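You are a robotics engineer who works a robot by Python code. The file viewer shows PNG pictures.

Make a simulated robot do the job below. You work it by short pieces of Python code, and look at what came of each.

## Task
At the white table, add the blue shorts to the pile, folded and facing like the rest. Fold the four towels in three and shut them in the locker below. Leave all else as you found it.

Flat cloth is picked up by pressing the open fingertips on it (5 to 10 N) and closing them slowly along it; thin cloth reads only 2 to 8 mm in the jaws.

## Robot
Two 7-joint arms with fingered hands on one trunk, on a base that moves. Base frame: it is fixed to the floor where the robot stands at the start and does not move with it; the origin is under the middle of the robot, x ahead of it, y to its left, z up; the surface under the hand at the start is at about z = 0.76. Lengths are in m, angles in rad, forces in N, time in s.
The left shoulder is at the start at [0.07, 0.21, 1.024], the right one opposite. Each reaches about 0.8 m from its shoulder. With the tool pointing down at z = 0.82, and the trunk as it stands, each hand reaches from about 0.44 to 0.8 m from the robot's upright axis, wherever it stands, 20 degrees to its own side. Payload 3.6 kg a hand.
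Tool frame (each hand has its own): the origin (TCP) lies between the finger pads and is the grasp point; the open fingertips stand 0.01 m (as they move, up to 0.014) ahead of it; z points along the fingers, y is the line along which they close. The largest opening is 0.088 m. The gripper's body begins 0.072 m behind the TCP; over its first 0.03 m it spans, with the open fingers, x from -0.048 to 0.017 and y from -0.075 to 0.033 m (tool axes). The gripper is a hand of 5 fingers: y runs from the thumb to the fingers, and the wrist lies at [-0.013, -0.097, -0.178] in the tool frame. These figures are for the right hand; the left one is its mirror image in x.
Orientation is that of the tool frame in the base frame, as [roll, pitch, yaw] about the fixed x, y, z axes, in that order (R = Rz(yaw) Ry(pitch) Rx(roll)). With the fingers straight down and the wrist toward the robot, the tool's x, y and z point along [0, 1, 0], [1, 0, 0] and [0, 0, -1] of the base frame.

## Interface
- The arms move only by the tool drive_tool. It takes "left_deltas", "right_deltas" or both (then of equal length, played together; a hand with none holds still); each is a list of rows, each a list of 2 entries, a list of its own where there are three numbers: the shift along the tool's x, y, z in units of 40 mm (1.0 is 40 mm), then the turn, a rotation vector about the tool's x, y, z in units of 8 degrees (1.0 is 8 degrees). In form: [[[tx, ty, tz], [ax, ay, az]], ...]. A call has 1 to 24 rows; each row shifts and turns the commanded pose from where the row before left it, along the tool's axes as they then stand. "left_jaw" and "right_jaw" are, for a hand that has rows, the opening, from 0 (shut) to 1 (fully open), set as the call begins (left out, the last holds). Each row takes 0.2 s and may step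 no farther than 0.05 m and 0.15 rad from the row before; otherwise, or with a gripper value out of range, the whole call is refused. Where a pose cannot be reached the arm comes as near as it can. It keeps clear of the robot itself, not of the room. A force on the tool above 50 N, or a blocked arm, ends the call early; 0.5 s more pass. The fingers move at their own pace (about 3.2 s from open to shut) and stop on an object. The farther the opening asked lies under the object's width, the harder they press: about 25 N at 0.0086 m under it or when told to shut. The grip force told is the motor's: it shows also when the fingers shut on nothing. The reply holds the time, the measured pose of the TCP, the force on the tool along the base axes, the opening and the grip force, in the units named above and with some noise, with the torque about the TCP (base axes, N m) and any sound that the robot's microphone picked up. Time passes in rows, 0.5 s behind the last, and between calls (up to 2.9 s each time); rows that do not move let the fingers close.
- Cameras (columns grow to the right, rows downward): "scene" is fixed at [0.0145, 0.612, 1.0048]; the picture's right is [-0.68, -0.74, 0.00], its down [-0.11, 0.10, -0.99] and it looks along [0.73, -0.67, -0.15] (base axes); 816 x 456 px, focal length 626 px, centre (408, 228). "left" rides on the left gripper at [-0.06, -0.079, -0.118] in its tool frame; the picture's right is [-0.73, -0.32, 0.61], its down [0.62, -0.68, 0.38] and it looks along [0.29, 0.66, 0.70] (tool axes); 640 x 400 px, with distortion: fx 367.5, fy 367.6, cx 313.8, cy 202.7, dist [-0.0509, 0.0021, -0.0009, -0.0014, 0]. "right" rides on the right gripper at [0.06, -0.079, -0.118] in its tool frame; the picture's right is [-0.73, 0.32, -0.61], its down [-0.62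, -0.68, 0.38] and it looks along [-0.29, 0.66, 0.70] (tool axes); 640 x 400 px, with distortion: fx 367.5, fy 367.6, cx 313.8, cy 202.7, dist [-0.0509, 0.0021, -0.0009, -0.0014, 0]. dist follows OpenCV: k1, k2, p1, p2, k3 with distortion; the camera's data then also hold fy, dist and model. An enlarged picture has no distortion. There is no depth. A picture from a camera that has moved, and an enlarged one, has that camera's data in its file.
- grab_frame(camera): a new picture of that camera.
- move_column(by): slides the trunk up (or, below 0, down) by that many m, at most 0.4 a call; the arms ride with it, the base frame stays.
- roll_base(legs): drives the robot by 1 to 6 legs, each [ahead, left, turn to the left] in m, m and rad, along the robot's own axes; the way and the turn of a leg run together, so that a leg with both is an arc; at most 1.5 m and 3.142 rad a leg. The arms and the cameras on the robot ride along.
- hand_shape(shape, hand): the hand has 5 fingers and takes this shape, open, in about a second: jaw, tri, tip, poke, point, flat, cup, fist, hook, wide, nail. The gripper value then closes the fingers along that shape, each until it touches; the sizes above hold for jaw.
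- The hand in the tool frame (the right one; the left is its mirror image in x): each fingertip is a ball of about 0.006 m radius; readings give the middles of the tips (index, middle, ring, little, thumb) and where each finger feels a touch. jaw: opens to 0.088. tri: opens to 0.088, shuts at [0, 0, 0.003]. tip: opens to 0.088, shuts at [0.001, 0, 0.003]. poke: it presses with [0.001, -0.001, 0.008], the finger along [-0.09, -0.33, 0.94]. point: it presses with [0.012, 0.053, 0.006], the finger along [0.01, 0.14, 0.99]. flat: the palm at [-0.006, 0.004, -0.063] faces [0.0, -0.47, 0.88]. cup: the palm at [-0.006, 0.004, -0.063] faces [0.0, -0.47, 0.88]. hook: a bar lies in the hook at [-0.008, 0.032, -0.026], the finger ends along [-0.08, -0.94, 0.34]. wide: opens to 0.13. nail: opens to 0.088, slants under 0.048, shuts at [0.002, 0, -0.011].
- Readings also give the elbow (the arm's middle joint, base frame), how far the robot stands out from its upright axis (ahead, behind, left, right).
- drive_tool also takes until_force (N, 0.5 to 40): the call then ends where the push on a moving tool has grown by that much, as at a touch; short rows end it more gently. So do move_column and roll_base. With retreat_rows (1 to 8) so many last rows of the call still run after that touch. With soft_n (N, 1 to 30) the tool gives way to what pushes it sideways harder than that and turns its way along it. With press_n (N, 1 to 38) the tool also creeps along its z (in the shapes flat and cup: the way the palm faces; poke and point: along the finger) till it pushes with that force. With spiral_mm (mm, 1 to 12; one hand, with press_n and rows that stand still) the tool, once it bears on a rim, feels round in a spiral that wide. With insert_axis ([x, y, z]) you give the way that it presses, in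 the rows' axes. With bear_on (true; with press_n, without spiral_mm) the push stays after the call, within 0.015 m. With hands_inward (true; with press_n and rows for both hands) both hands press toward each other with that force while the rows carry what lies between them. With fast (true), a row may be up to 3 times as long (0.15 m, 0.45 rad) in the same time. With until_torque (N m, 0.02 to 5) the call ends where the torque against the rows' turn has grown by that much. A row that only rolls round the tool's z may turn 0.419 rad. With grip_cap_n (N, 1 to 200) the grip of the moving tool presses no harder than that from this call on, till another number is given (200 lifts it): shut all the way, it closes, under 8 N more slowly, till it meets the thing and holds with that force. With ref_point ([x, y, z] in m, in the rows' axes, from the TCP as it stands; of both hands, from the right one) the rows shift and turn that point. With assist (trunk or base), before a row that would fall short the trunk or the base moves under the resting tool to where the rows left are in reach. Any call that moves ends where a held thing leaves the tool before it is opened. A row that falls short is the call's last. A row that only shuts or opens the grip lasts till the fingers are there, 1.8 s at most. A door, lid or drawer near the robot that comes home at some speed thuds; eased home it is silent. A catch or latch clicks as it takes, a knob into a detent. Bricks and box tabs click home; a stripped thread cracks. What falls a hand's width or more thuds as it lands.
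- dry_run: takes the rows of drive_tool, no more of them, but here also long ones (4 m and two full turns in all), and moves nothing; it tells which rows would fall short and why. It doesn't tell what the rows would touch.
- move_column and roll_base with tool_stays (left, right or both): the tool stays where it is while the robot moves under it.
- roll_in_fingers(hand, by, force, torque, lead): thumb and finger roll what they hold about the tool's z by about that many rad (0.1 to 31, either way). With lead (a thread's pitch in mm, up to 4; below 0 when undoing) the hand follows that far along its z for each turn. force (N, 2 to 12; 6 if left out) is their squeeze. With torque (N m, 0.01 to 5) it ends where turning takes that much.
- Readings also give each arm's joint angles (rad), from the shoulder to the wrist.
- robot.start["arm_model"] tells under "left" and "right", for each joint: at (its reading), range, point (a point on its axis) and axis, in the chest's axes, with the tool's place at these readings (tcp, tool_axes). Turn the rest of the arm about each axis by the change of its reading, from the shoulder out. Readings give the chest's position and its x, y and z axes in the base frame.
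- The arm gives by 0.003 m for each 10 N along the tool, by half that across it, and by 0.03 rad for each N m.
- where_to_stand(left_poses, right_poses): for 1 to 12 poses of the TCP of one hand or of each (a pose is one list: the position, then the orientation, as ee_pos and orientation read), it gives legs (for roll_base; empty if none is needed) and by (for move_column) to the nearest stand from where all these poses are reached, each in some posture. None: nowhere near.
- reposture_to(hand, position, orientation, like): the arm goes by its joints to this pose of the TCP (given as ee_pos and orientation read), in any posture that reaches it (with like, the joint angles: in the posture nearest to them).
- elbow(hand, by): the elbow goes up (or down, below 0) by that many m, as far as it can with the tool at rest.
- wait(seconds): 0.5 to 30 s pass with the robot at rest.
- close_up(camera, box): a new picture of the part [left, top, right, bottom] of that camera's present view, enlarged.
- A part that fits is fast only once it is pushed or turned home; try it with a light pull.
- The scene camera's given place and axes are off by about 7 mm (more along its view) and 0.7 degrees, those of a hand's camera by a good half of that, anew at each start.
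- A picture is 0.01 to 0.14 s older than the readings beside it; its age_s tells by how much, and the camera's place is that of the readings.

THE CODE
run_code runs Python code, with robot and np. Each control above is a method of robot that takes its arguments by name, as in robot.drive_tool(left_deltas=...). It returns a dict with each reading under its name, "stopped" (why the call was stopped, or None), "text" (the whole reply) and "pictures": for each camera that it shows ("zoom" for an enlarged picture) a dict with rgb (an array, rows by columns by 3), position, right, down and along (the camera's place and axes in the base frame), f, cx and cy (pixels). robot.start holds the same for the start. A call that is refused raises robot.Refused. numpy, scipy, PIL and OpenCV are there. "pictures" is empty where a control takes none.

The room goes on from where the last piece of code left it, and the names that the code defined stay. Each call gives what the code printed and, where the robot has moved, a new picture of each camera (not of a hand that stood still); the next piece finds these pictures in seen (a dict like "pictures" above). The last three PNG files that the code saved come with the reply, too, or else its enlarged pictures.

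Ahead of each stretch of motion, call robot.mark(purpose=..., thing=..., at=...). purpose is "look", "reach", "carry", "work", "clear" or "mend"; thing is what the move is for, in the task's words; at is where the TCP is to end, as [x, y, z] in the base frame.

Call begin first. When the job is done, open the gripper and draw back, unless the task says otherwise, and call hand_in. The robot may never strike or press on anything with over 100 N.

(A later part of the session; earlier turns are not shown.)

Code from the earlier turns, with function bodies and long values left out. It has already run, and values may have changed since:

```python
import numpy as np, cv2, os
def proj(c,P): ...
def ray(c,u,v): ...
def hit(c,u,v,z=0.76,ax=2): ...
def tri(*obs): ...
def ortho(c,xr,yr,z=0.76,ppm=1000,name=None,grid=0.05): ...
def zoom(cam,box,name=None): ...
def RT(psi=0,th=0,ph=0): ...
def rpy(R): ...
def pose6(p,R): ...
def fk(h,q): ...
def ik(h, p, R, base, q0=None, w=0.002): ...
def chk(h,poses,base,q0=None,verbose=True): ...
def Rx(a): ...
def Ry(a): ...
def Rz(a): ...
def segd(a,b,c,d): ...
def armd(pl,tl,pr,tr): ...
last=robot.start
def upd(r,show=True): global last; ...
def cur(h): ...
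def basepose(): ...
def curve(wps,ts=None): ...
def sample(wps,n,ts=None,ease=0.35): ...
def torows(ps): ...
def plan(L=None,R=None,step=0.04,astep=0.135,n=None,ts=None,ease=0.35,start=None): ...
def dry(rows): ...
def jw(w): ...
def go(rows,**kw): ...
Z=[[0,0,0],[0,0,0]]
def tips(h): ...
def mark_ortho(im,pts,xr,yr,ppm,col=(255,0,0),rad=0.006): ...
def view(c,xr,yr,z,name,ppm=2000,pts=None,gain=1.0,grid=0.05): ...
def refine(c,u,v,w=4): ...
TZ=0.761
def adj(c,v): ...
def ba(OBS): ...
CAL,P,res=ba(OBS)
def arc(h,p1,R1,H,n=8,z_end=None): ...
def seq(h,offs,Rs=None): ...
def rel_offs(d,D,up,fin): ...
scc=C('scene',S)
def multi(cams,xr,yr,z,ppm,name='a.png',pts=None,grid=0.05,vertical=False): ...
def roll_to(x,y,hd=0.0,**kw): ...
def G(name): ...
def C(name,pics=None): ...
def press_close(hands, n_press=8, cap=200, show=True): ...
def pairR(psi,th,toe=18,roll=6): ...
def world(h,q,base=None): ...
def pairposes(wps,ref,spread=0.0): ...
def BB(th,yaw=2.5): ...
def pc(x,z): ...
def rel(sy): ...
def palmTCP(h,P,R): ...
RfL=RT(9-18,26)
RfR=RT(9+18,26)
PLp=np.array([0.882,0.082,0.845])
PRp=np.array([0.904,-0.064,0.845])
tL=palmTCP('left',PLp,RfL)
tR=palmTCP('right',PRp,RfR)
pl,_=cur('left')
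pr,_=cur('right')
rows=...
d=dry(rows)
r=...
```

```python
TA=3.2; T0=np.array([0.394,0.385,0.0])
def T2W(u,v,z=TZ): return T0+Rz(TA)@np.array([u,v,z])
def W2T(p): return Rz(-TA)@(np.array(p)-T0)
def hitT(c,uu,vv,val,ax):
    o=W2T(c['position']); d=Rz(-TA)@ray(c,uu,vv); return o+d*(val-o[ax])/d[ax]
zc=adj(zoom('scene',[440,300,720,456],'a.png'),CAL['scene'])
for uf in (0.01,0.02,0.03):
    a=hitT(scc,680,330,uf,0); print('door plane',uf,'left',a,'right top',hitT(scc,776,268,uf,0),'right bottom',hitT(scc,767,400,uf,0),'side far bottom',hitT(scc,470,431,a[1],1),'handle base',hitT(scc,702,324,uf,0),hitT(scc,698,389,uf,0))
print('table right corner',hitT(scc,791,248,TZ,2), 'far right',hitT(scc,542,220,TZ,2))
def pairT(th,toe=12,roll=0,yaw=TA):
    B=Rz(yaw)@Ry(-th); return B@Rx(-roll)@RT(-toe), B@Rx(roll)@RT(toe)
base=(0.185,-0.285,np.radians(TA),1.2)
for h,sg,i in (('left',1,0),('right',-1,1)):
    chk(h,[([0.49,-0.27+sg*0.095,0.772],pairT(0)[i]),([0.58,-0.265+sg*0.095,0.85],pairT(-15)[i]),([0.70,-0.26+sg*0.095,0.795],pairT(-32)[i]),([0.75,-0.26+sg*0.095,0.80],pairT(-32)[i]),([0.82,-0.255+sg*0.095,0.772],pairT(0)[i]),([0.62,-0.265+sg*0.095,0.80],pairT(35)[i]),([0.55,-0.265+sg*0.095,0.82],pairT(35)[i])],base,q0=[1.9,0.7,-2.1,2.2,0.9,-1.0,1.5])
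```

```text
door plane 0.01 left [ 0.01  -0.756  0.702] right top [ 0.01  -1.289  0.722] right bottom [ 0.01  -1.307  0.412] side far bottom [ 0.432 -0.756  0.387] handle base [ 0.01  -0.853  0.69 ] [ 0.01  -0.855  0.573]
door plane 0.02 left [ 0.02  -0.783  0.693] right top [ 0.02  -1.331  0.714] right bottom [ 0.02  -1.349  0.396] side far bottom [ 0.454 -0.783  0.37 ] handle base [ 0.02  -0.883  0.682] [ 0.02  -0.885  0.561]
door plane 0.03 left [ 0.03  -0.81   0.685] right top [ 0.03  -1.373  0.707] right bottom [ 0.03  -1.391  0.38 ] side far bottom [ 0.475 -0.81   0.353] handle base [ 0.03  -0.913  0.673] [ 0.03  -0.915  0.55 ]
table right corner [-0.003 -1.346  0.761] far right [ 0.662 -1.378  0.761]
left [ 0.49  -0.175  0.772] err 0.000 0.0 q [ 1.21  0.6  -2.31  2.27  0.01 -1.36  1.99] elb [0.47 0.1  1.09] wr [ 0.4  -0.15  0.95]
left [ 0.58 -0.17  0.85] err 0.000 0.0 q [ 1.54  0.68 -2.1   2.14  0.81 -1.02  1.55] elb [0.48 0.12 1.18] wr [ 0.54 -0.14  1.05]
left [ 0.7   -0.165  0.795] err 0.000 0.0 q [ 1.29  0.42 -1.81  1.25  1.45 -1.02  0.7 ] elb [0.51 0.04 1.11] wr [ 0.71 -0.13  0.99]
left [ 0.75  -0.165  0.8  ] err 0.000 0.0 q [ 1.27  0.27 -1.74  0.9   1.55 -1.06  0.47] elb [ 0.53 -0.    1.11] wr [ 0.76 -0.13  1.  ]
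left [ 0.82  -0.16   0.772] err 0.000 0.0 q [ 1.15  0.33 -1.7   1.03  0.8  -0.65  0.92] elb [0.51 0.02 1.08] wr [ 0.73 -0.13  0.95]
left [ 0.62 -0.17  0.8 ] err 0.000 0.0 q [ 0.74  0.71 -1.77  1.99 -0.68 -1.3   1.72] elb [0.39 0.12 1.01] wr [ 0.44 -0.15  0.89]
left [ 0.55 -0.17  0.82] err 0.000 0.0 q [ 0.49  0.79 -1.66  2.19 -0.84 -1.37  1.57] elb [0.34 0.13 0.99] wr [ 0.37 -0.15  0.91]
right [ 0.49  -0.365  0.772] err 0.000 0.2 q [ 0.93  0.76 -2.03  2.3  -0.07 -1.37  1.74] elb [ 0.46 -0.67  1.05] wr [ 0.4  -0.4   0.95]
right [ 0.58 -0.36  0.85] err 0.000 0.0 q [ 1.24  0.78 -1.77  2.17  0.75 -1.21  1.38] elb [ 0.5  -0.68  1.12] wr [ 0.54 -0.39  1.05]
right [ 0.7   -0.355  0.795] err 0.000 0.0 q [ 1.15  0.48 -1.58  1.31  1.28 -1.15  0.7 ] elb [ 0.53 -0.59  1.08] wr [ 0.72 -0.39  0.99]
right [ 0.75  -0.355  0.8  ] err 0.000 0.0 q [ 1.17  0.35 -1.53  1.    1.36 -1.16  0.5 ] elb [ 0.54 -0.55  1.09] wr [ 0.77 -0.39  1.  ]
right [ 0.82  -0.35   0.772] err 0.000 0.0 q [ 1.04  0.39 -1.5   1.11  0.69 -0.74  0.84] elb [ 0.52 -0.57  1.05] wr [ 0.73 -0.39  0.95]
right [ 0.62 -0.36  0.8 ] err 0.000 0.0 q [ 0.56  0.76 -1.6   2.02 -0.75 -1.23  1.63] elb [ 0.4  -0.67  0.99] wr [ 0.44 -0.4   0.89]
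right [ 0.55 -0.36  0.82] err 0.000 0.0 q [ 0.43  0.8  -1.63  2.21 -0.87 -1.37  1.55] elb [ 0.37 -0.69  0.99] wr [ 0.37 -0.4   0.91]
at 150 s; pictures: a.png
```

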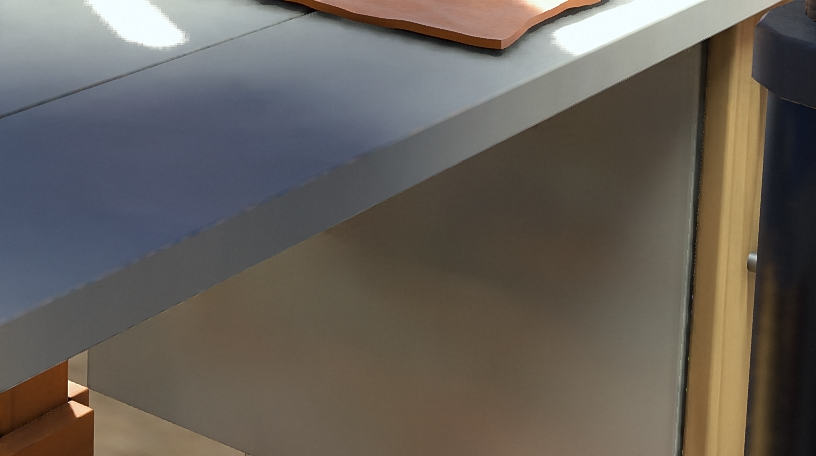

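```python
robot.mark(purpose='reach',thing='orange towel',at=[0.49,-0.385,0.83])
upd(robot.hand_shape(shape='jaw',hand='right'),False); upd(robot.hand_shape(shape='jaw',hand='left'),False)
b=last['robot x, y, heading']
r=upd(robot.roll_base(legs=[[0.15-b[0],-0.10,0.0],[0.0,-0.285-b[1]+0.10,float(np.radians(TA)-b[2])]]))
SO={h:G(h) for h in ('left','right')}
multi([SO['left'],SO['right']],(0.4,1.12),(-0.7,-0.05),0.765,1100,'a.png')
```

```text
t 154.6 stop=None base=[0.1568, -0.2826, 0.056] chest=[0.1629, -0.2842, 1.1958]
  left [0.6057, -0.15, 0.9851] F [-0.1, 0.3, 0.4] w 0.0855 g 0.0 q [2.04, 0.757, -2.211, 2.293, 0.916, -0.962, 1.511]
  right [0.6185, -0.3677, 0.9849] F [0.7, -0.1, 0.9] w 0.088 g 0.0 q [1.396, 0.88, -1.496, 2.288, 0.859, -1.335, 1.185]
   stands out: [0.52, 0.27, 0.48, 0.49]
at 155 s; pictures: scene, right, left, a.png
```

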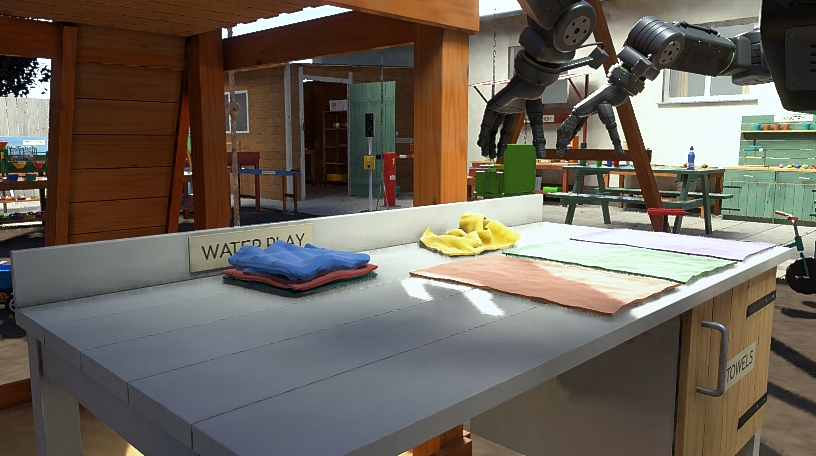

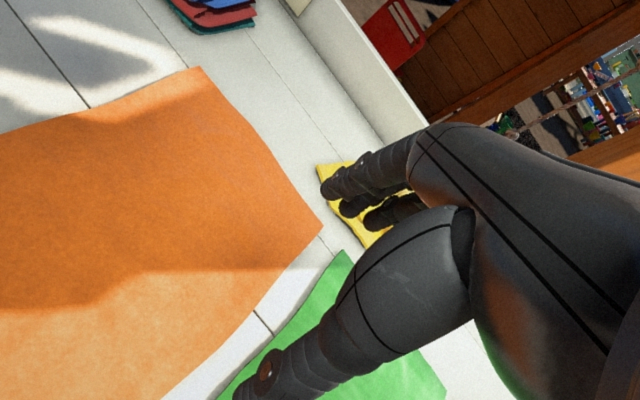

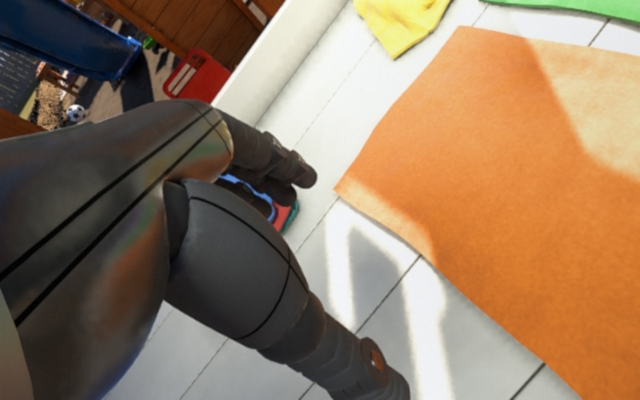

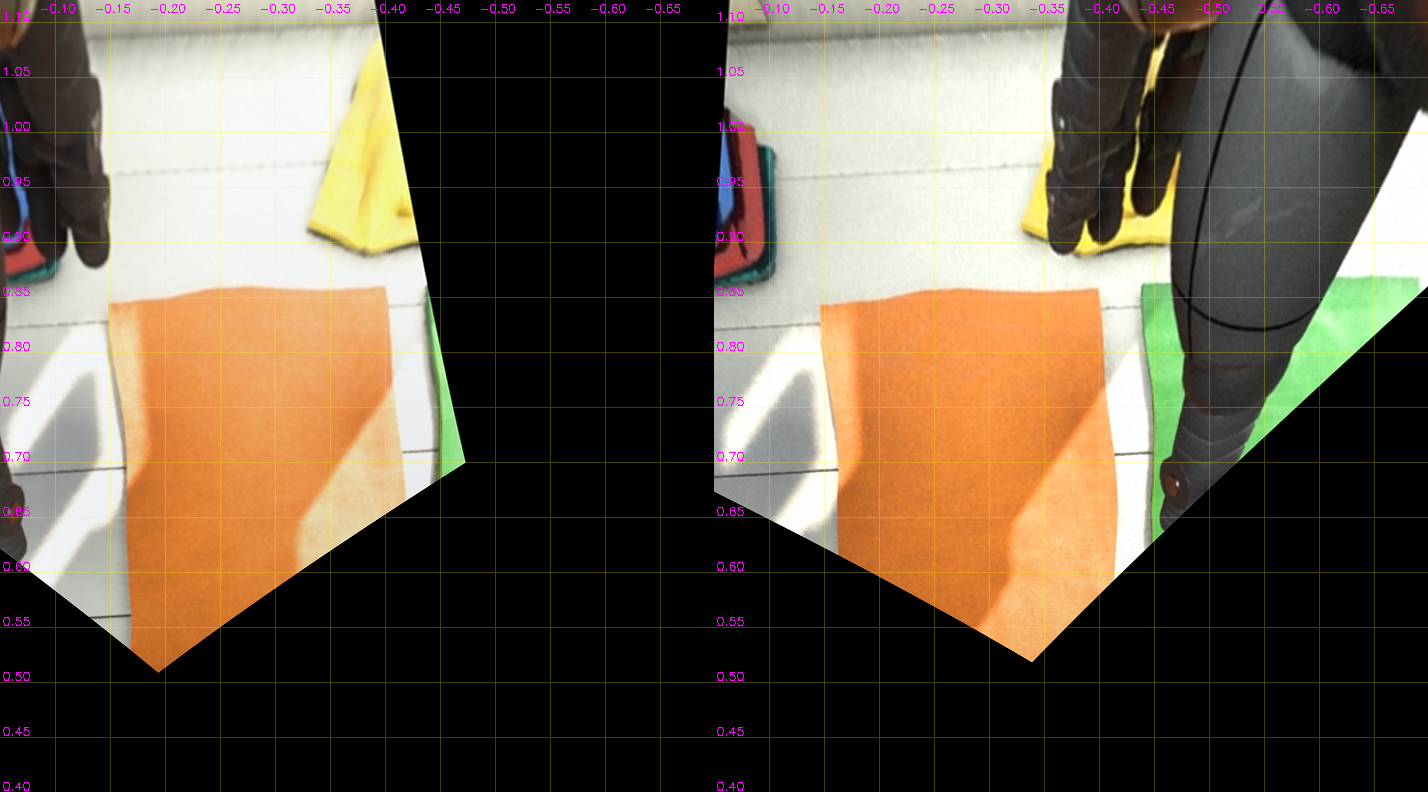

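```python
TOE=18
A,B=pairT(0,TOE)
rows,ps=plan(L=[([0.52,-0.185,0.90],A),([0.483,-0.195,0.815],A)],R=[([0.532,-0.385,0.90],B),([0.495,-0.389,0.815],B)],step=0.03,ease=0.5)
d=dry(rows)
if 'every row is in reach' in d['text']:
    r=go(rows,left_jaw=jw(0.03),right_jaw=jw(0.03)); print(r['left_elbow'],r['right_elbow'])
    multi(['left','right'],(0.40,0.62),(-0.48,-0.1),0.765,2000,'a.png',pts=np.r_[tips('right'),tips('left')])
```

```text
dry 9 every row is in reach
left fingertips at the last pose, as now bent (base frame): [[0.53, -0.212, 0.812], [0.534, -0.199, 0.811], [0.537, -0.185, 0.814], [0.536, -0.171, 0.829], [0.435, -0.182, 0.813]]
right fingertips at the last pose, as now bent (base frame): [[0.539, -0.366, 0.813], [0.545, -0.379, 0.812], [0.551, -0.391, 0.815], [0.554, -0.404, 0.831], [0.449, -0.406, 0.814]]
t 157.6 stop=None base=[0.1567, -0.2827, 0.056] chest=[0.1621, -0.2834, 1.1963]
  left [0.4832, -0.1948, 0.8148] F [-0.4, 0.0, 0.6] w 0.0311 g 0.0 q [1.442, 0.515, -2.356, 2.365, 0.168, -1.319, 2.009]
  right [0.4949, -0.3887, 0.8152] F [0.5, -0.1, 0.7] w 0.0298 g 0.1 q [1.009, 0.949, -1.909, 2.414, 0.073, -1.239, 1.503]
   left joints allow a turn about the tool's z of: [1.222, -0.698] | right joints allow a turn about the tool's z of: [0.175, -1.047] | stands out: [0.42, 0.27, 0.42, 0.51]
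[0.483, 0.078, 1.14] [0.418, -0.713, 1.081]
at 158 s; pictures: scene, right, left, a.png
```

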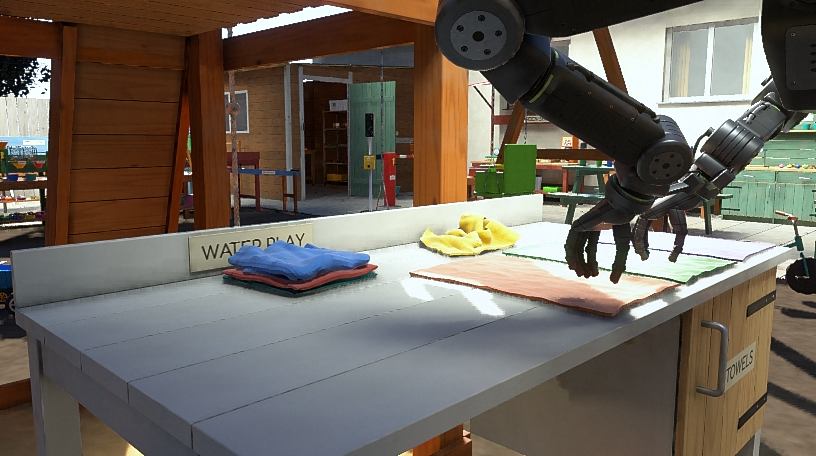

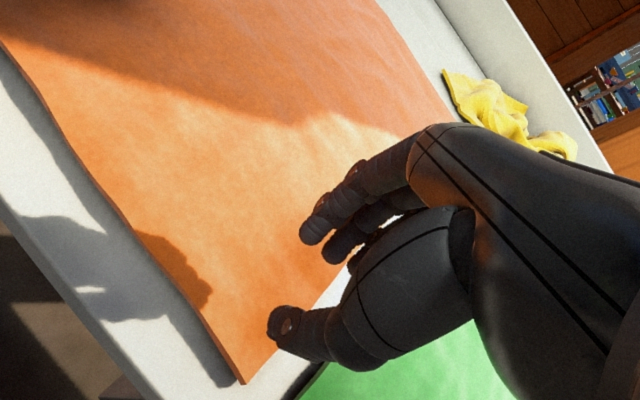

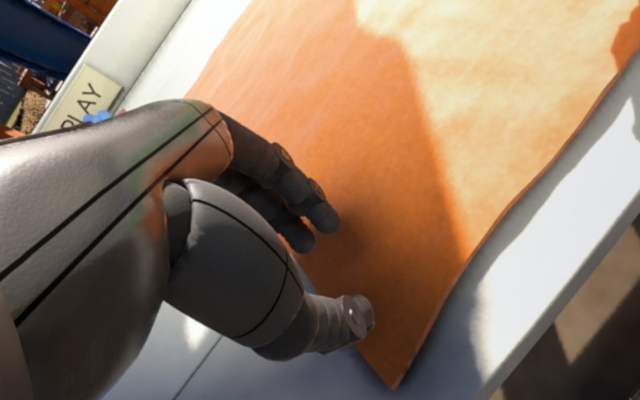

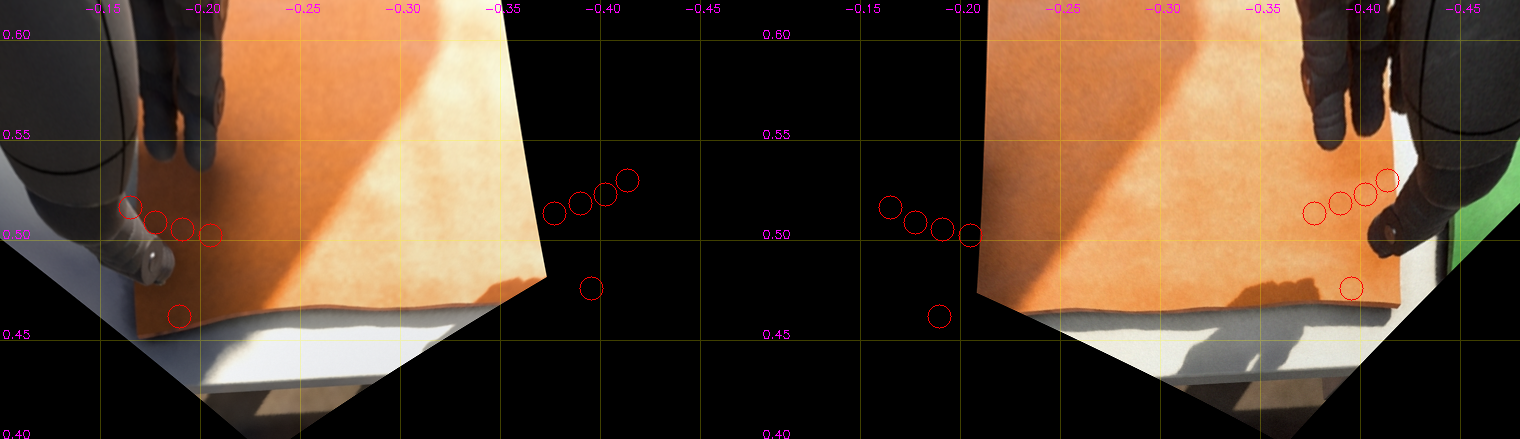

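```python
def pinch(L=None,R=None,f=7,n=None,cap=200,z=0.7735):
    W={}
    if L: W['L']=[([L[0][0],L[0][1],z+0.012],L[1]),([L[0][0],L[0][1],z],L[1])]
    if R: W['R']=[([R[0][0],R[0][1],z+0.012],R[1]),([R[0][0],R[0][1],z],R[1])]
    hands=[h for h,k in (('left','L'),('right','R')) if k in W]
    rows,ps=plan(**W,n=n or 4,ease=0,ts=[0,0.7,1])
    d=robot.dry_run(**rows)
    if 'every row is in reach' not in d['text']: print(d['text']); return None
    go({k:v+[Z]*3 for k,v in rows.items()},press_n=f)
    r=press_close(hands,f,cap)
    for h in hands:
        t=np.array(r[h+'_fingertips']); print(h,'gap index/middle',(np.linalg.norm(t[:2]-t[4],axis=1)-0.012).round(4),'thumb',t[4],'index',t[0])
    return r
robot.mark(purpose='reach',thing='orange towel',at=[0.498,-0.389,0.772])
r=pinch(L=([0.487,-0.197],A),R=([0.498,-0.389],B))
zs=adj(zoom('scene',[480,200,740,340],'a.png'),CAL['scene'])
```

```text
t 159.7 stop=None base=[0.1568, -0.2827, 0.056] chest=[0.1608, -0.2834, 1.1963]
  left [0.4873, -0.1973, 0.7722] F [0.0, 0.4, 10.6] w 0.0292 g 0.0 q [1.33, 0.489, -2.365, 2.225, 0.08, -1.271, 2.007]
  right [0.4988, -0.3882, 0.7721] F [1.1, -0.8, 9.7] w 0.029 g 0.1 q [0.918, 0.911, -1.913, 2.274, -0.026, -1.141, 1.529]
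   left_mean force: [0.28, 0.2, 10.16] | right_mean force: [1.0, -1.17, 13.31] | left joints allow a turn about the tool's z of: [1.222, -0.175] | right joints allow a turn about the tool's z of: [0.175, -1.047] | stands out: [0.42, 0.27, 0.41, 0.51]
t 163.0 stop=None base=[0.1567, -0.2827, 0.056] chest=[0.1611, -0.2836, 1.1964]
  left [0.4876, -0.1982, 0.7733] F [-0.4, -4.5, 6.7] w 0.0 g 25.2 q [1.33, 0.492, -2.361, 2.229, 0.08, -1.269, 2.005]
  right [0.4991, -0.3877, 0.7735] F [1.9, 3.1, 7.5] w 0.0 g 24.6 q [0.916, 0.913, -1.909, 2.278, -0.026, -1.141, 1.527]
   left_mean force: [-0.25, -4.42, 6.45] | right_mean force: [1.44, 3.26, 7.19] | left joints allow a turn about the tool's z of: [1.222, -0.175] | right joints allow a turn about the tool's z of: [0.175, -1.047] | stands out: [0.42, 0.27, 0.41, 0.51]
left gap index/middle [0.001 0.002] thumb [ 0.    -0.006  0.003] index [-0.005  0.006  0.004]
right gap index/middle [0.002 0.003] thumb [ 0.    -0.008  0.003] index [0.006 0.005 0.004]
at 163 s; pictures: scene, right, left, a.png
```

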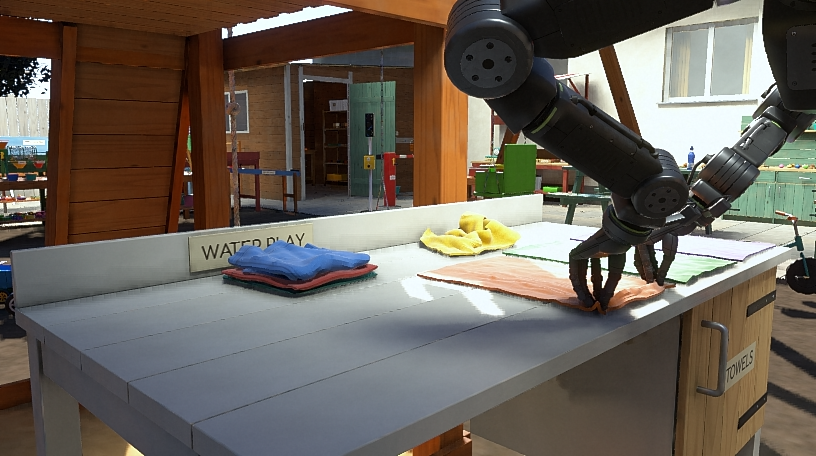

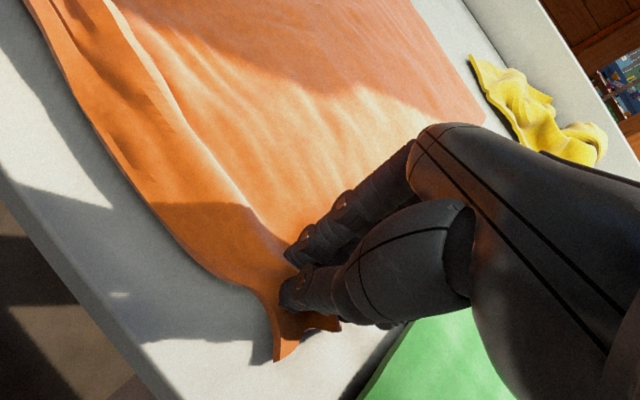

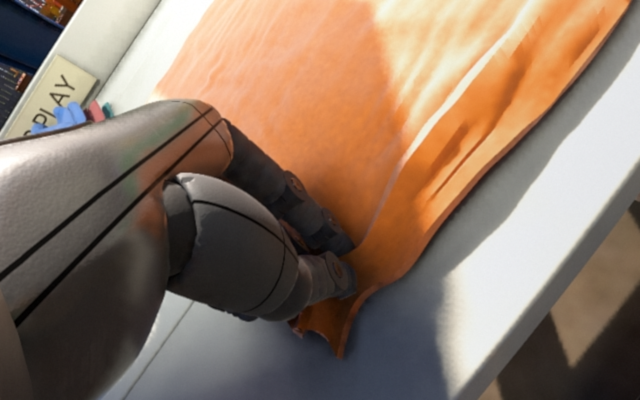

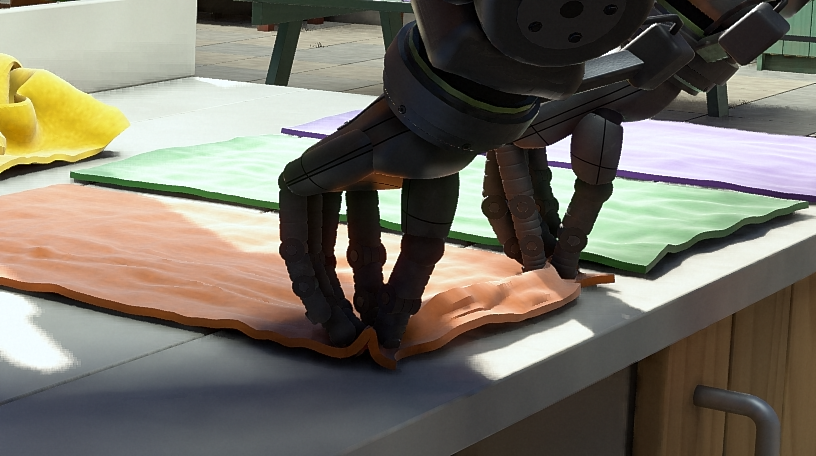

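```python
def brush(d,D=0.06,up=0.005,fin=(0,0,0.05),nb=6,n0=2):
    d=np.array(d,float); o=[[0,0,0.001*k] for k in range(n0)]
    for k in range(1,nb+1): o.append(d*D*k/nb+[0,0,0.001+(up-0.001)*min(1,k/3)])
    e=np.array(o[-1])
    for k in range(1,4): o.append(e+np.array(fin)*k/3)
    return o
def fold(pL,pR,th,H=0.05,n=12,yaw=TA,inset=0.004):
    A1,B1=pairT(th,TOE,0,yaw)
    u=np.array(pL,float)-np.array(pR,float); u/=np.linalg.norm(u)
    Lw=arc('left',pL,A1,H); Rw=arc('right',pR,B1,H)
    Lw=[(p-u*inset*min(1,(k+1)/2),R) for k,(p,R) in enumerate(Lw)]; Rw=[(p+u*inset*min(1,(k+1)/2),R) for k,(p,R) in enumerate(Rw)]
    rows,ps=plan(L=Lw,R=Rw,n=n,ts=np.linspace(0,1,9),ease=0.3)
    d=robot.dry_run(**rows)
    if 'every row is in reach' not in d['text']: print(d['text']); return None
    return go(rows)
ax=Rz(3)@np.array([1,0,0.])
pl,_=cur('left'); pr,_=cur('right')
pL=pl+ax*0.149; pR=pr+ax*0.149; pL[2]=pR[2]=0.793
robot.mark(purpose='work',thing='orange towel',at=list(map(float,pR)))
r=fold(pL,pR,-32)
if r and r['stopped'] is None:
    print(r['left_elbow'],r['right_elbow'])
    zs=adj(zoom('scene',[400,200,660,340],'a.png'),CAL['scene'])
    o=brush(ax,fin=(0.02,0,0.05))
    rows=dict(left_deltas=seq('left',o),right_deltas=seq('right',o)); d=dry(rows)
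    if 'every row is in reach' in d['text']:
        robot.mark(purpose='clear',thing='orange towel',at=list(map(float,pR+o[-1])))
        r=go(rows,left_jaw=jw(0.03),right_jaw=jw(0.03))
        zs=adj(zoom('scene',[400,200,660,340],'b.png'),CAL['scene'])
        multi(['left','right'],(0.5,0.95),(-0.48,-0.1),0.768,1700,'c.png')
```

```text
t 166.0 stop=None base=[0.1568, -0.2827, 0.056] chest=[0.1635, -0.2831, 1.1957]
  left [0.6365, -0.1923, 0.7903] F [-1.4, -0.3, 0.3] w 0.0 g 24.9 q [1.471, 0.403, -2.114, 1.457, 1.573, -0.787, 0.808]
  right [0.6474, -0.3762, 0.7904] F [0.7, 0.7, -1.5] w 0.0 g 25.5 q [1.246, 0.611, -1.754, 1.492, 1.382, -1.004, 0.665]
   left joints allow a turn about the tool's z of: [1.222, -1.396] | right joints allow a turn about the tool's z of: [1.396, -1.222] | stands out: [0.56, 0.27, 0.38, 0.44]
[0.501, 0.044, 1.152] [0.501, -0.628, 1.105]
dry 11 every row is in reach
left fingertips at the last pose, as now bent (base frame): [[0.717, -0.196, 0.84], [0.719, -0.179, 0.84], [0.719, -0.167, 0.842], [0.729, -0.154, 0.849], [0.71, -0.188, 0.846]]
right fingertips at the last pose, as now bent (base frame): [[0.727, -0.366, 0.84], [0.73, -0.379, 0.839], [0.733, -0.396, 0.843], [0.744, -0.407, 0.848], [0.719, -0.376, 0.846]]
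t 169.8 stop=None base=[0.1568, -0.2827, 0.056] chest=[0.1641, -0.2831, 1.1974]
  left [0.7168, -0.1892, 0.8449] F [-1.8, 0.2, -0.3] w 0.0323 g 0.0 q [1.487, 0.3, -1.981, 1.105, 1.801, -0.97, 0.487]
  right [0.7279, -0.3731, 0.8455] F [0.5, -0.5, -1.7] w 0.0315 g 0.1 q [1.333, 0.466, -1.669, 1.152, 1.564, -1.133, 0.414]
   left joints allow a turn about the tool's z of: [0.873, -1.047] | right joints allow a turn about the tool's z of: [1.222, -0.873] | stands out: [0.64, 0.27, 0.35, 0.39]
at 170 s; pictures: scene, right, left, a.png, b.png, c.png
```

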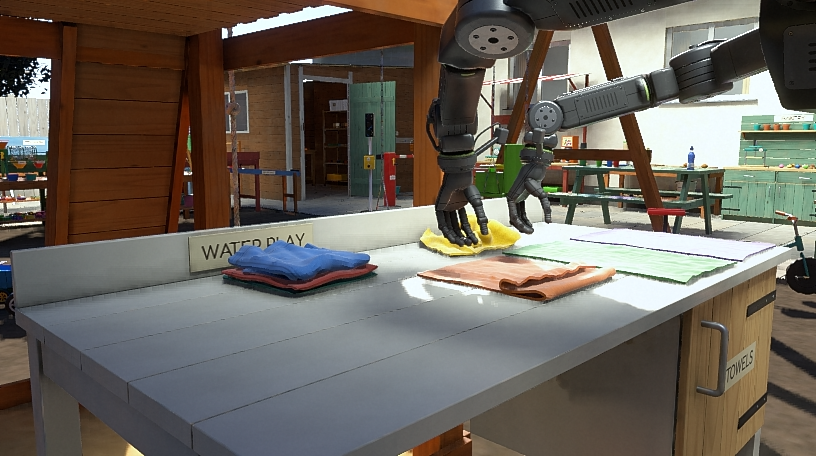

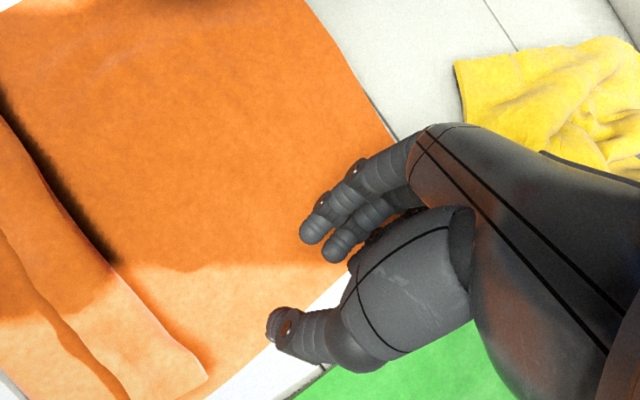

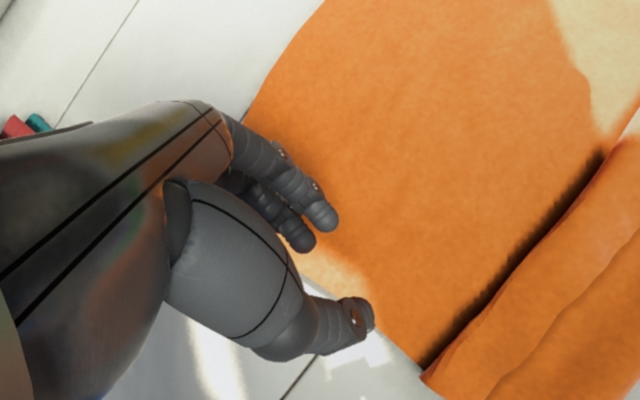

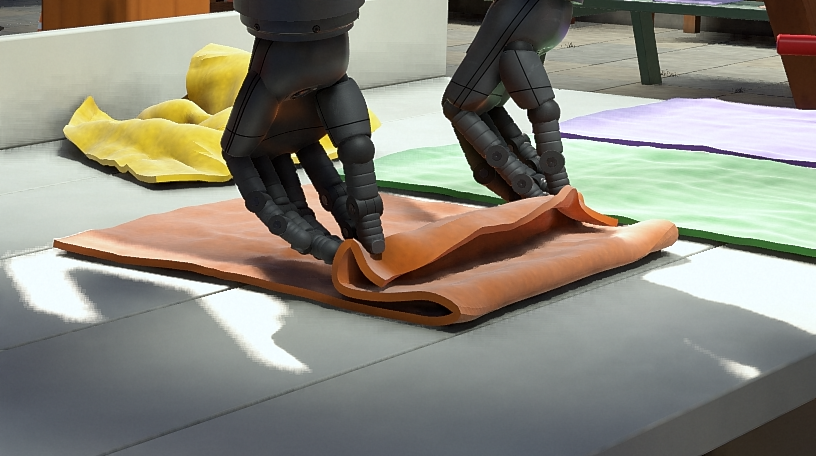

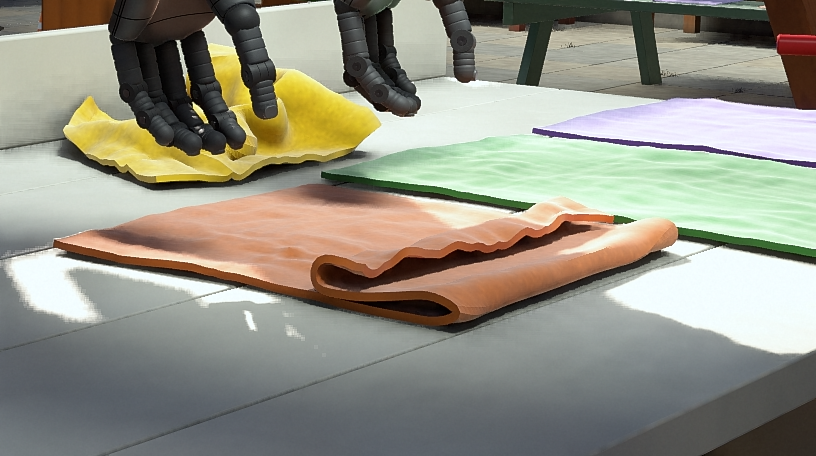

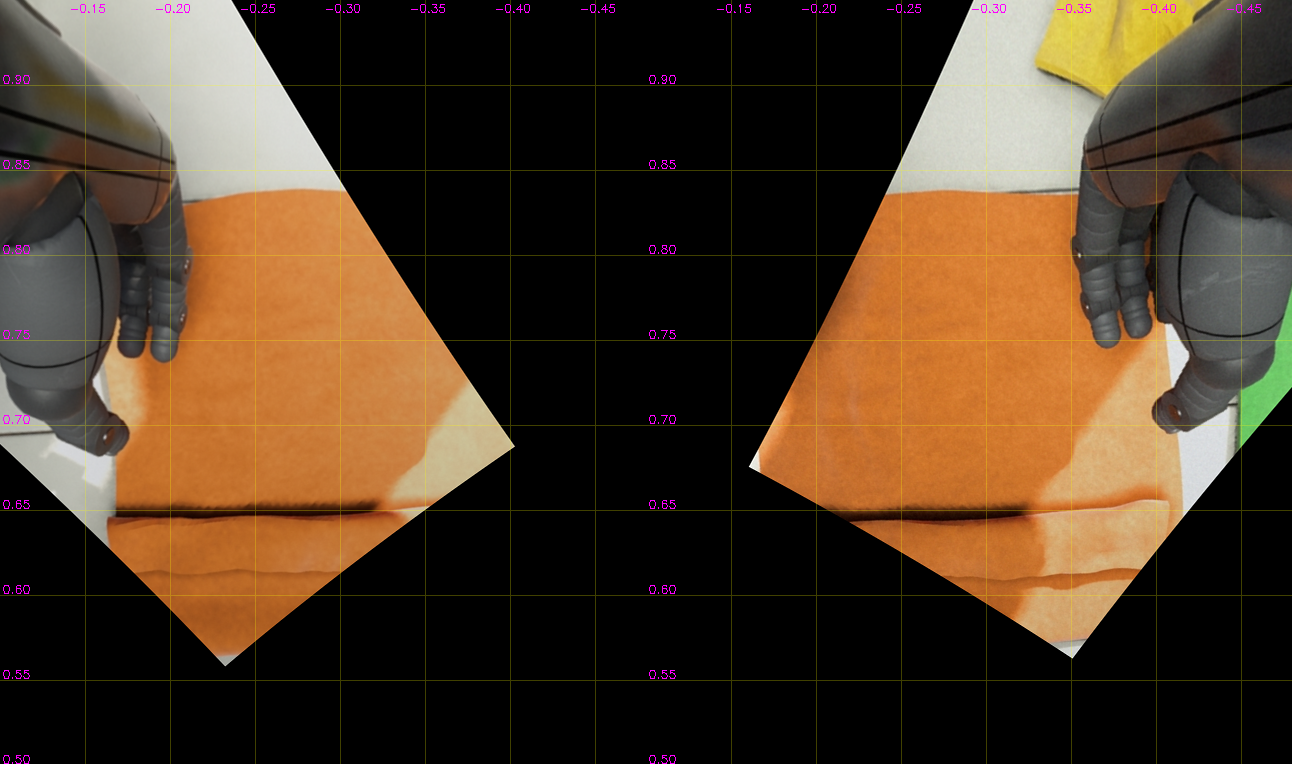

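```python
A0,B0=pairT(5,TOE)
robot.mark(purpose='mend',thing='orange towel',at=[0.715,-0.352,0.786])
cL=lambda x,z:[x,-0.222+(x-0.6)*0.05,z]; cR=lambda x,z:[x+0.004,-0.358+(x-0.6)*0.05,z]
A1,B1=pairT(-12,TOE)
rows,ps=plan(L=[(cL(0.63,0.835),A1),(cL(0.596,0.81),A0),(cL(0.594,0.787),A0)],R=[(cR(0.63,0.835),B1),(cR(0.596,0.81),B0),(cR(0.594,0.787),B0)],step=0.025,astep=0.1)
d=dry(rows)
if 'every row is in reach' in d['text']:
    r=go(rows,left_jaw=jw(0.013),right_jaw=jw(0.013))
    zs=adj(zoom('scene',[450,220,650,320],'a.png'),CAL['scene'])
```

```text
dry 9 every row is in reach
left fingertips at the last pose, as now bent (base frame): [[0.614, -0.233, 0.786], [0.616, -0.219, 0.786], [0.62, -0.205, 0.789], [0.624, -0.194, 0.8], [0.572, -0.217, 0.783]]
right fingertips at the last pose, as now bent (base frame): [[0.615, -0.346, 0.786], [0.62, -0.359, 0.786], [0.625, -0.372, 0.789], [0.63, -0.383, 0.8], [0.577, -0.366, 0.783]]
t 172.7 stop=None base=[0.1567, -0.2827, 0.056] chest=[0.1628, -0.2832, 1.1957]
  left [0.5933, -0.2223, 0.7872] F [0.0, 0.0, 0.9] w 0.012 g 0.0 q [1.375, 0.44, -2.206, 1.981, 0.22, -1.107, 1.857]
  right [0.5969, -0.3584, 0.7873] F [0.3, -0.7, 0.4] w 0.0118 g 0.1 q [1.068, 0.775, -1.857, 2.065, 0.127, -1.054, 1.485]
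   left joints allow a turn about the tool's z of: [6.109, -1.396] | right joints allow a turn about the tool's z of: [0.349, -1.047] | stands out: [0.48, 0.27, 0.39, 0.47]
at 173 s; pictures: scene, right, left, a.png
```

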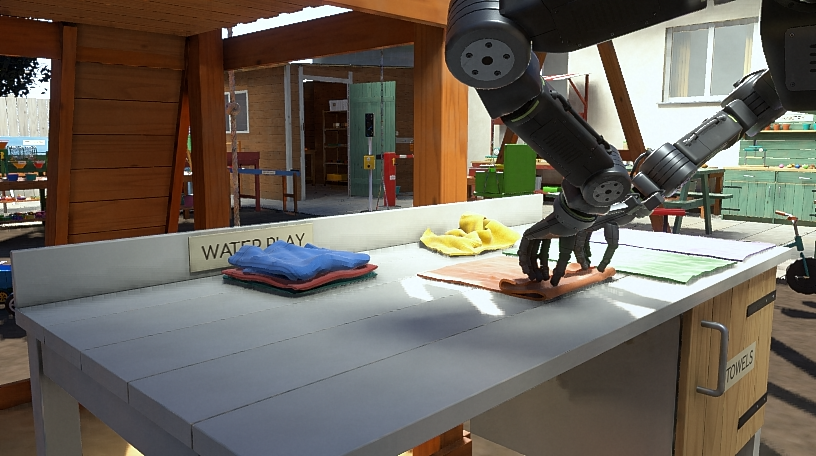

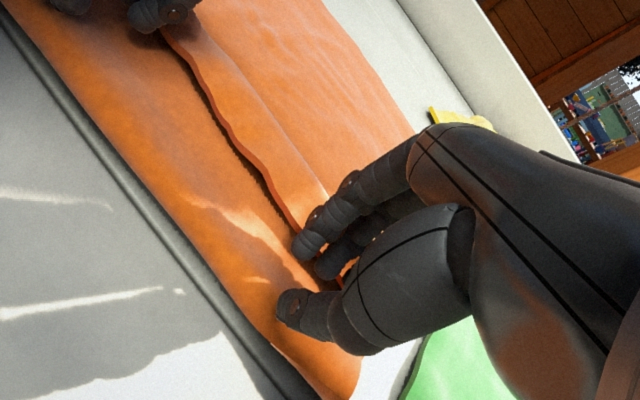

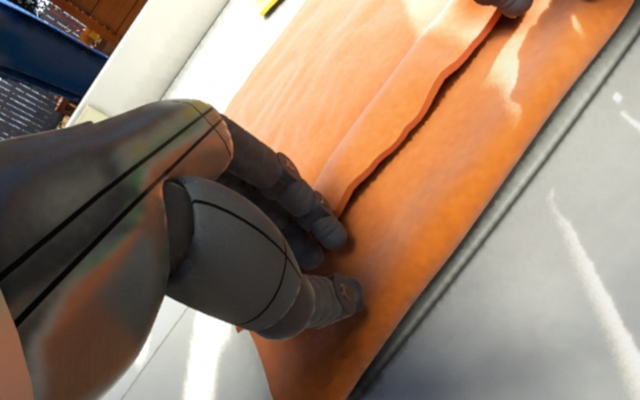

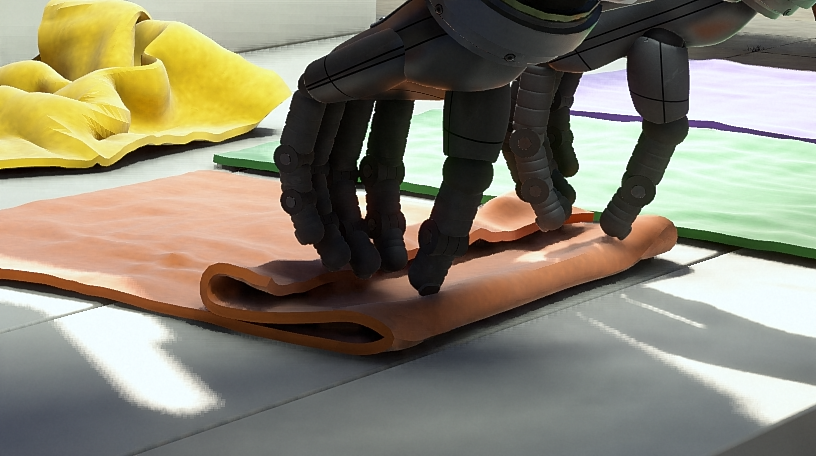

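```python
o=[ax*0.012*k+[0,0,-0.003] for k in range(1,11)]+[ax*0.132+[0,0,0.01],ax*0.15+[0,0,0.03],ax*0.17+[0,0,0.05]]
rows=dict(left_deltas=seq('left',o),right_deltas=seq('right',o)); d=dry(rows)
if 'every row is in reach' in d['text']:
    r=go(rows)
    zs=adj(zoom('scene',[400,200,660,340],'a.png'),CAL['scene'])
    multi(['left','right',zs],(0.5,0.95),(-0.48,-0.1),0.768,1300,'b.png')
```

```text
dry 13 every row is in reach
left fingertips at the last pose, as now bent (base frame): [[0.775, -0.222, 0.836], [0.777, -0.209, 0.836], [0.781, -0.195, 0.839], [0.786, -0.183, 0.85], [0.751, -0.211, 0.834]]
right fingertips at the last pose, as now bent (base frame): [[0.777, -0.34, 0.834], [0.782, -0.353, 0.835], [0.788, -0.366, 0.839], [0.793, -0.377, 0.85], [0.754, -0.354, 0.833]]
t 176.6 stop=None base=[0.1568, -0.2827, 0.056] chest=[0.1638, -0.2832, 1.1959]
  left [0.7628, -0.2142, 0.837] F [0.1, 0.0, 0.5] w 0.012 g 0.2 q [1.536, 0.321, -2.15, 1.447, 0.686, -0.672, 1.464]
  right [0.7678, -0.3488, 0.8376] F [0.1, -0.2, -0.2] w 0.012 g 0.1 q [1.342, 0.574, -1.841, 1.532, 0.642, -0.733, 1.148]
   left joints allow a turn about the tool's z of: [0.524, -1.745] | right joints allow a turn about the tool's z of: [1.92, -0.349] | stands out: [0.65, 0.27, 0.36, 0.43]
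at 177 s; pictures: scene, right, left, a.png, b.png
```

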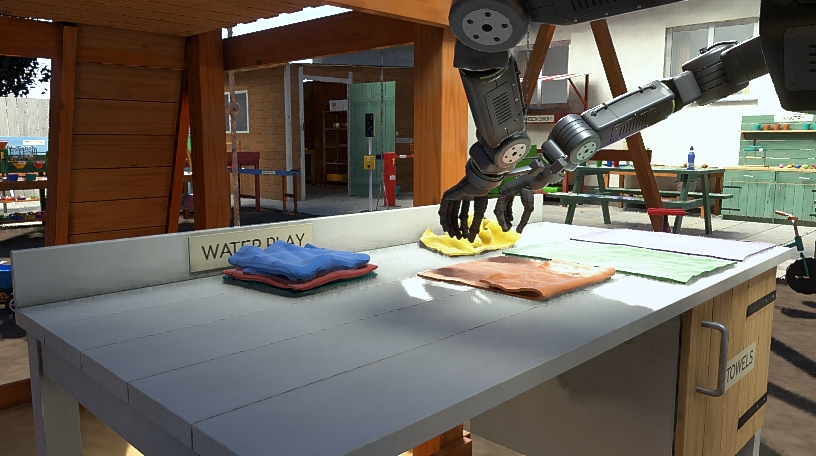

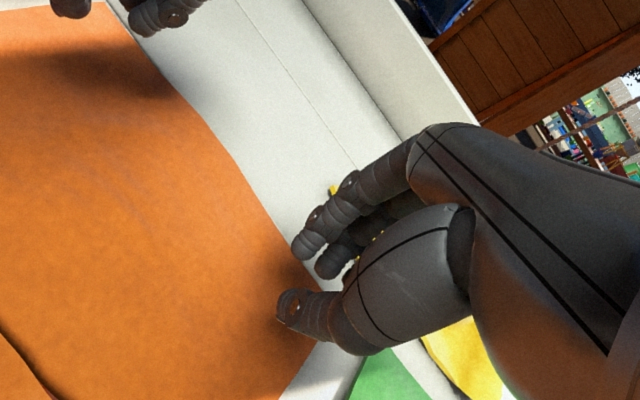

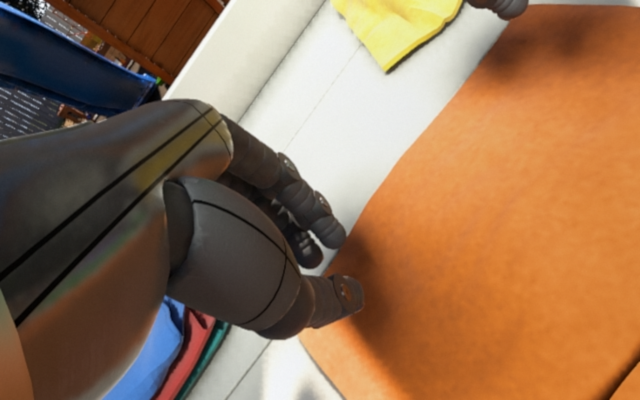

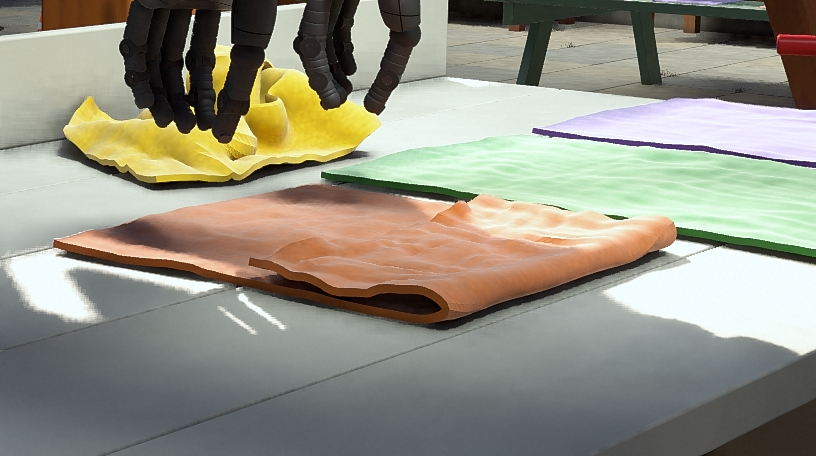

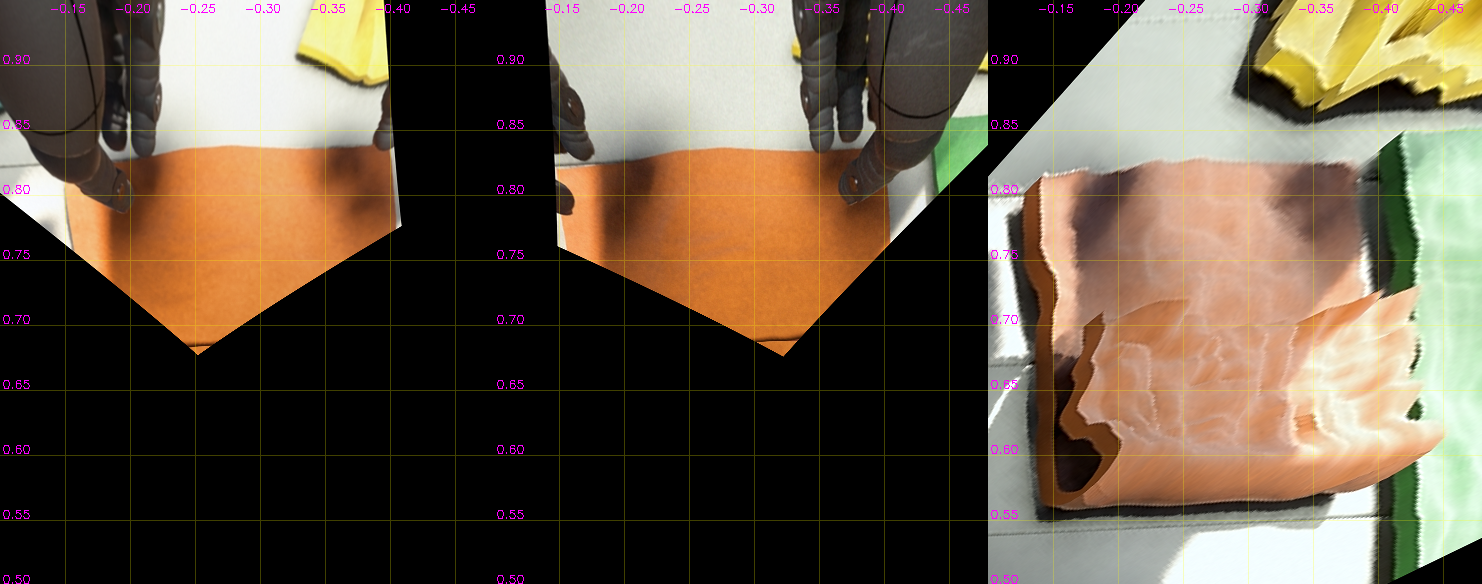

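```python
A,B=pairT(0,TOE)
robot.mark(purpose='reach',thing='orange towel',at=[0.808,-0.370,0.772])
rows,ps=plan(L=[([0.797,-0.183,0.805],A)],R=[([0.808,-0.369,0.805],B)],n=4,ease=0.3)
r=go(rows,left_jaw=jw(0.028),right_jaw=jw(0.028))
multi(['left','right'],(0.68,0.9),(-0.48,-0.1),0.765,2000,'b.png',pts=np.r_[tips('right'),tips('left')])
r=pinch(L=([0.797,-0.183],A),R=([0.808,-0.369],B),z=0.7745,n=3)
zs=adj(zoom('scene',[400,200,660,340],'a.png'),CAL['scene'])
print('fold edge left',hit(zs,440,322,0.763))
```

```text
t 178.6 stop=None base=[0.1568, -0.2827, 0.056] chest=[0.164, -0.2832, 1.1966]
  left [0.7974, -0.1838, 0.8058] F [-0.1, 0.1, 0.6] w 0.0269 g 0.1 q [1.447, 0.279, -2.133, 1.143, 1.023, -0.508, 1.073]
  right [0.8076, -0.3692, 0.8052] F [-0.1, 0.0, 0.5] w 0.0262 g 0.0 q [1.335, 0.468, -1.901, 1.199, 0.981, -0.555, 0.848]
   left joints allow a turn about the tool's z of: [0.175, -1.396] | right joints allow a turn about the tool's z of: [1.571, -0.175] | stands out: [0.7, 0.27, 0.35, 0.4]
t 180.5 stop=None base=[0.1567, -0.2827, 0.056] chest=[0.1609, -0.283, 1.1966]
  left [0.7972, -0.1822, 0.7725] F [-0.8, 0.9, 9.1] w 0.0277 g 0.1 q [1.354, 0.237, -2.122, 1.018, 1.009, -0.452, 1.04]
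  right [0.8083, -0.3688, 0.7719] F [0.6, -0.5, 10.3] w 0.0286 g 0.1 q [1.258, 0.407, -1.894, 1.065, 0.991, -0.492, 0.801]
   left_mean force: [-0.19, 0.51, 10.08] | right_mean force: [1.05, -0.38, 10.36] | left joints allow a turn about the tool's z of: [0.0, -1.222] | right joints allow a turn about the tool's z of: [1.396, 0.0] | stands out: [0.7, 0.27, 0.34, 0.38]
t 183.9 stop=None base=[0.1568, -0.2827, 0.056] chest=[0.1618, -0.2836, 1.1966]
  left [0.797, -0.1848, 0.774] F [0.9, -4.2, 6.9] w 0.0 g 25.0 q [1.358, 0.241, -2.117, 1.028, 1.005, -0.456, 1.044]
  right [0.8079, -0.3682, 0.7732] F [-1.1, 1.4, 7.3] w 0.0 g 24.6 q [1.26, 0.41, -1.892, 1.073, 0.995, -0.501, 0.799]
   left_mean force: [0.95, -3.84, 6.63] | right_mean force: [-0.75, 2.1, 6.96] | left joints allow a turn about the tool's z of: [0.175, -1.222] | right joints allow a turn about the tool's z of: [1.396, 0.0] | stands out: [0.68, 0.27, 0.34, 0.38]
left gap index/middle [-0.001  0.004] thumb [-0.001 -0.005  0.002] index [-0.005  0.005  0.004]
right gap index/middle [0.002 0.003] thumb [ 0.    -0.007  0.004] index [0.006 0.005 0.004]
fold edge left [ 0.57  -0.166  0.763]
at 184 s; pictures: scene, right, left, b.png, a.png
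```

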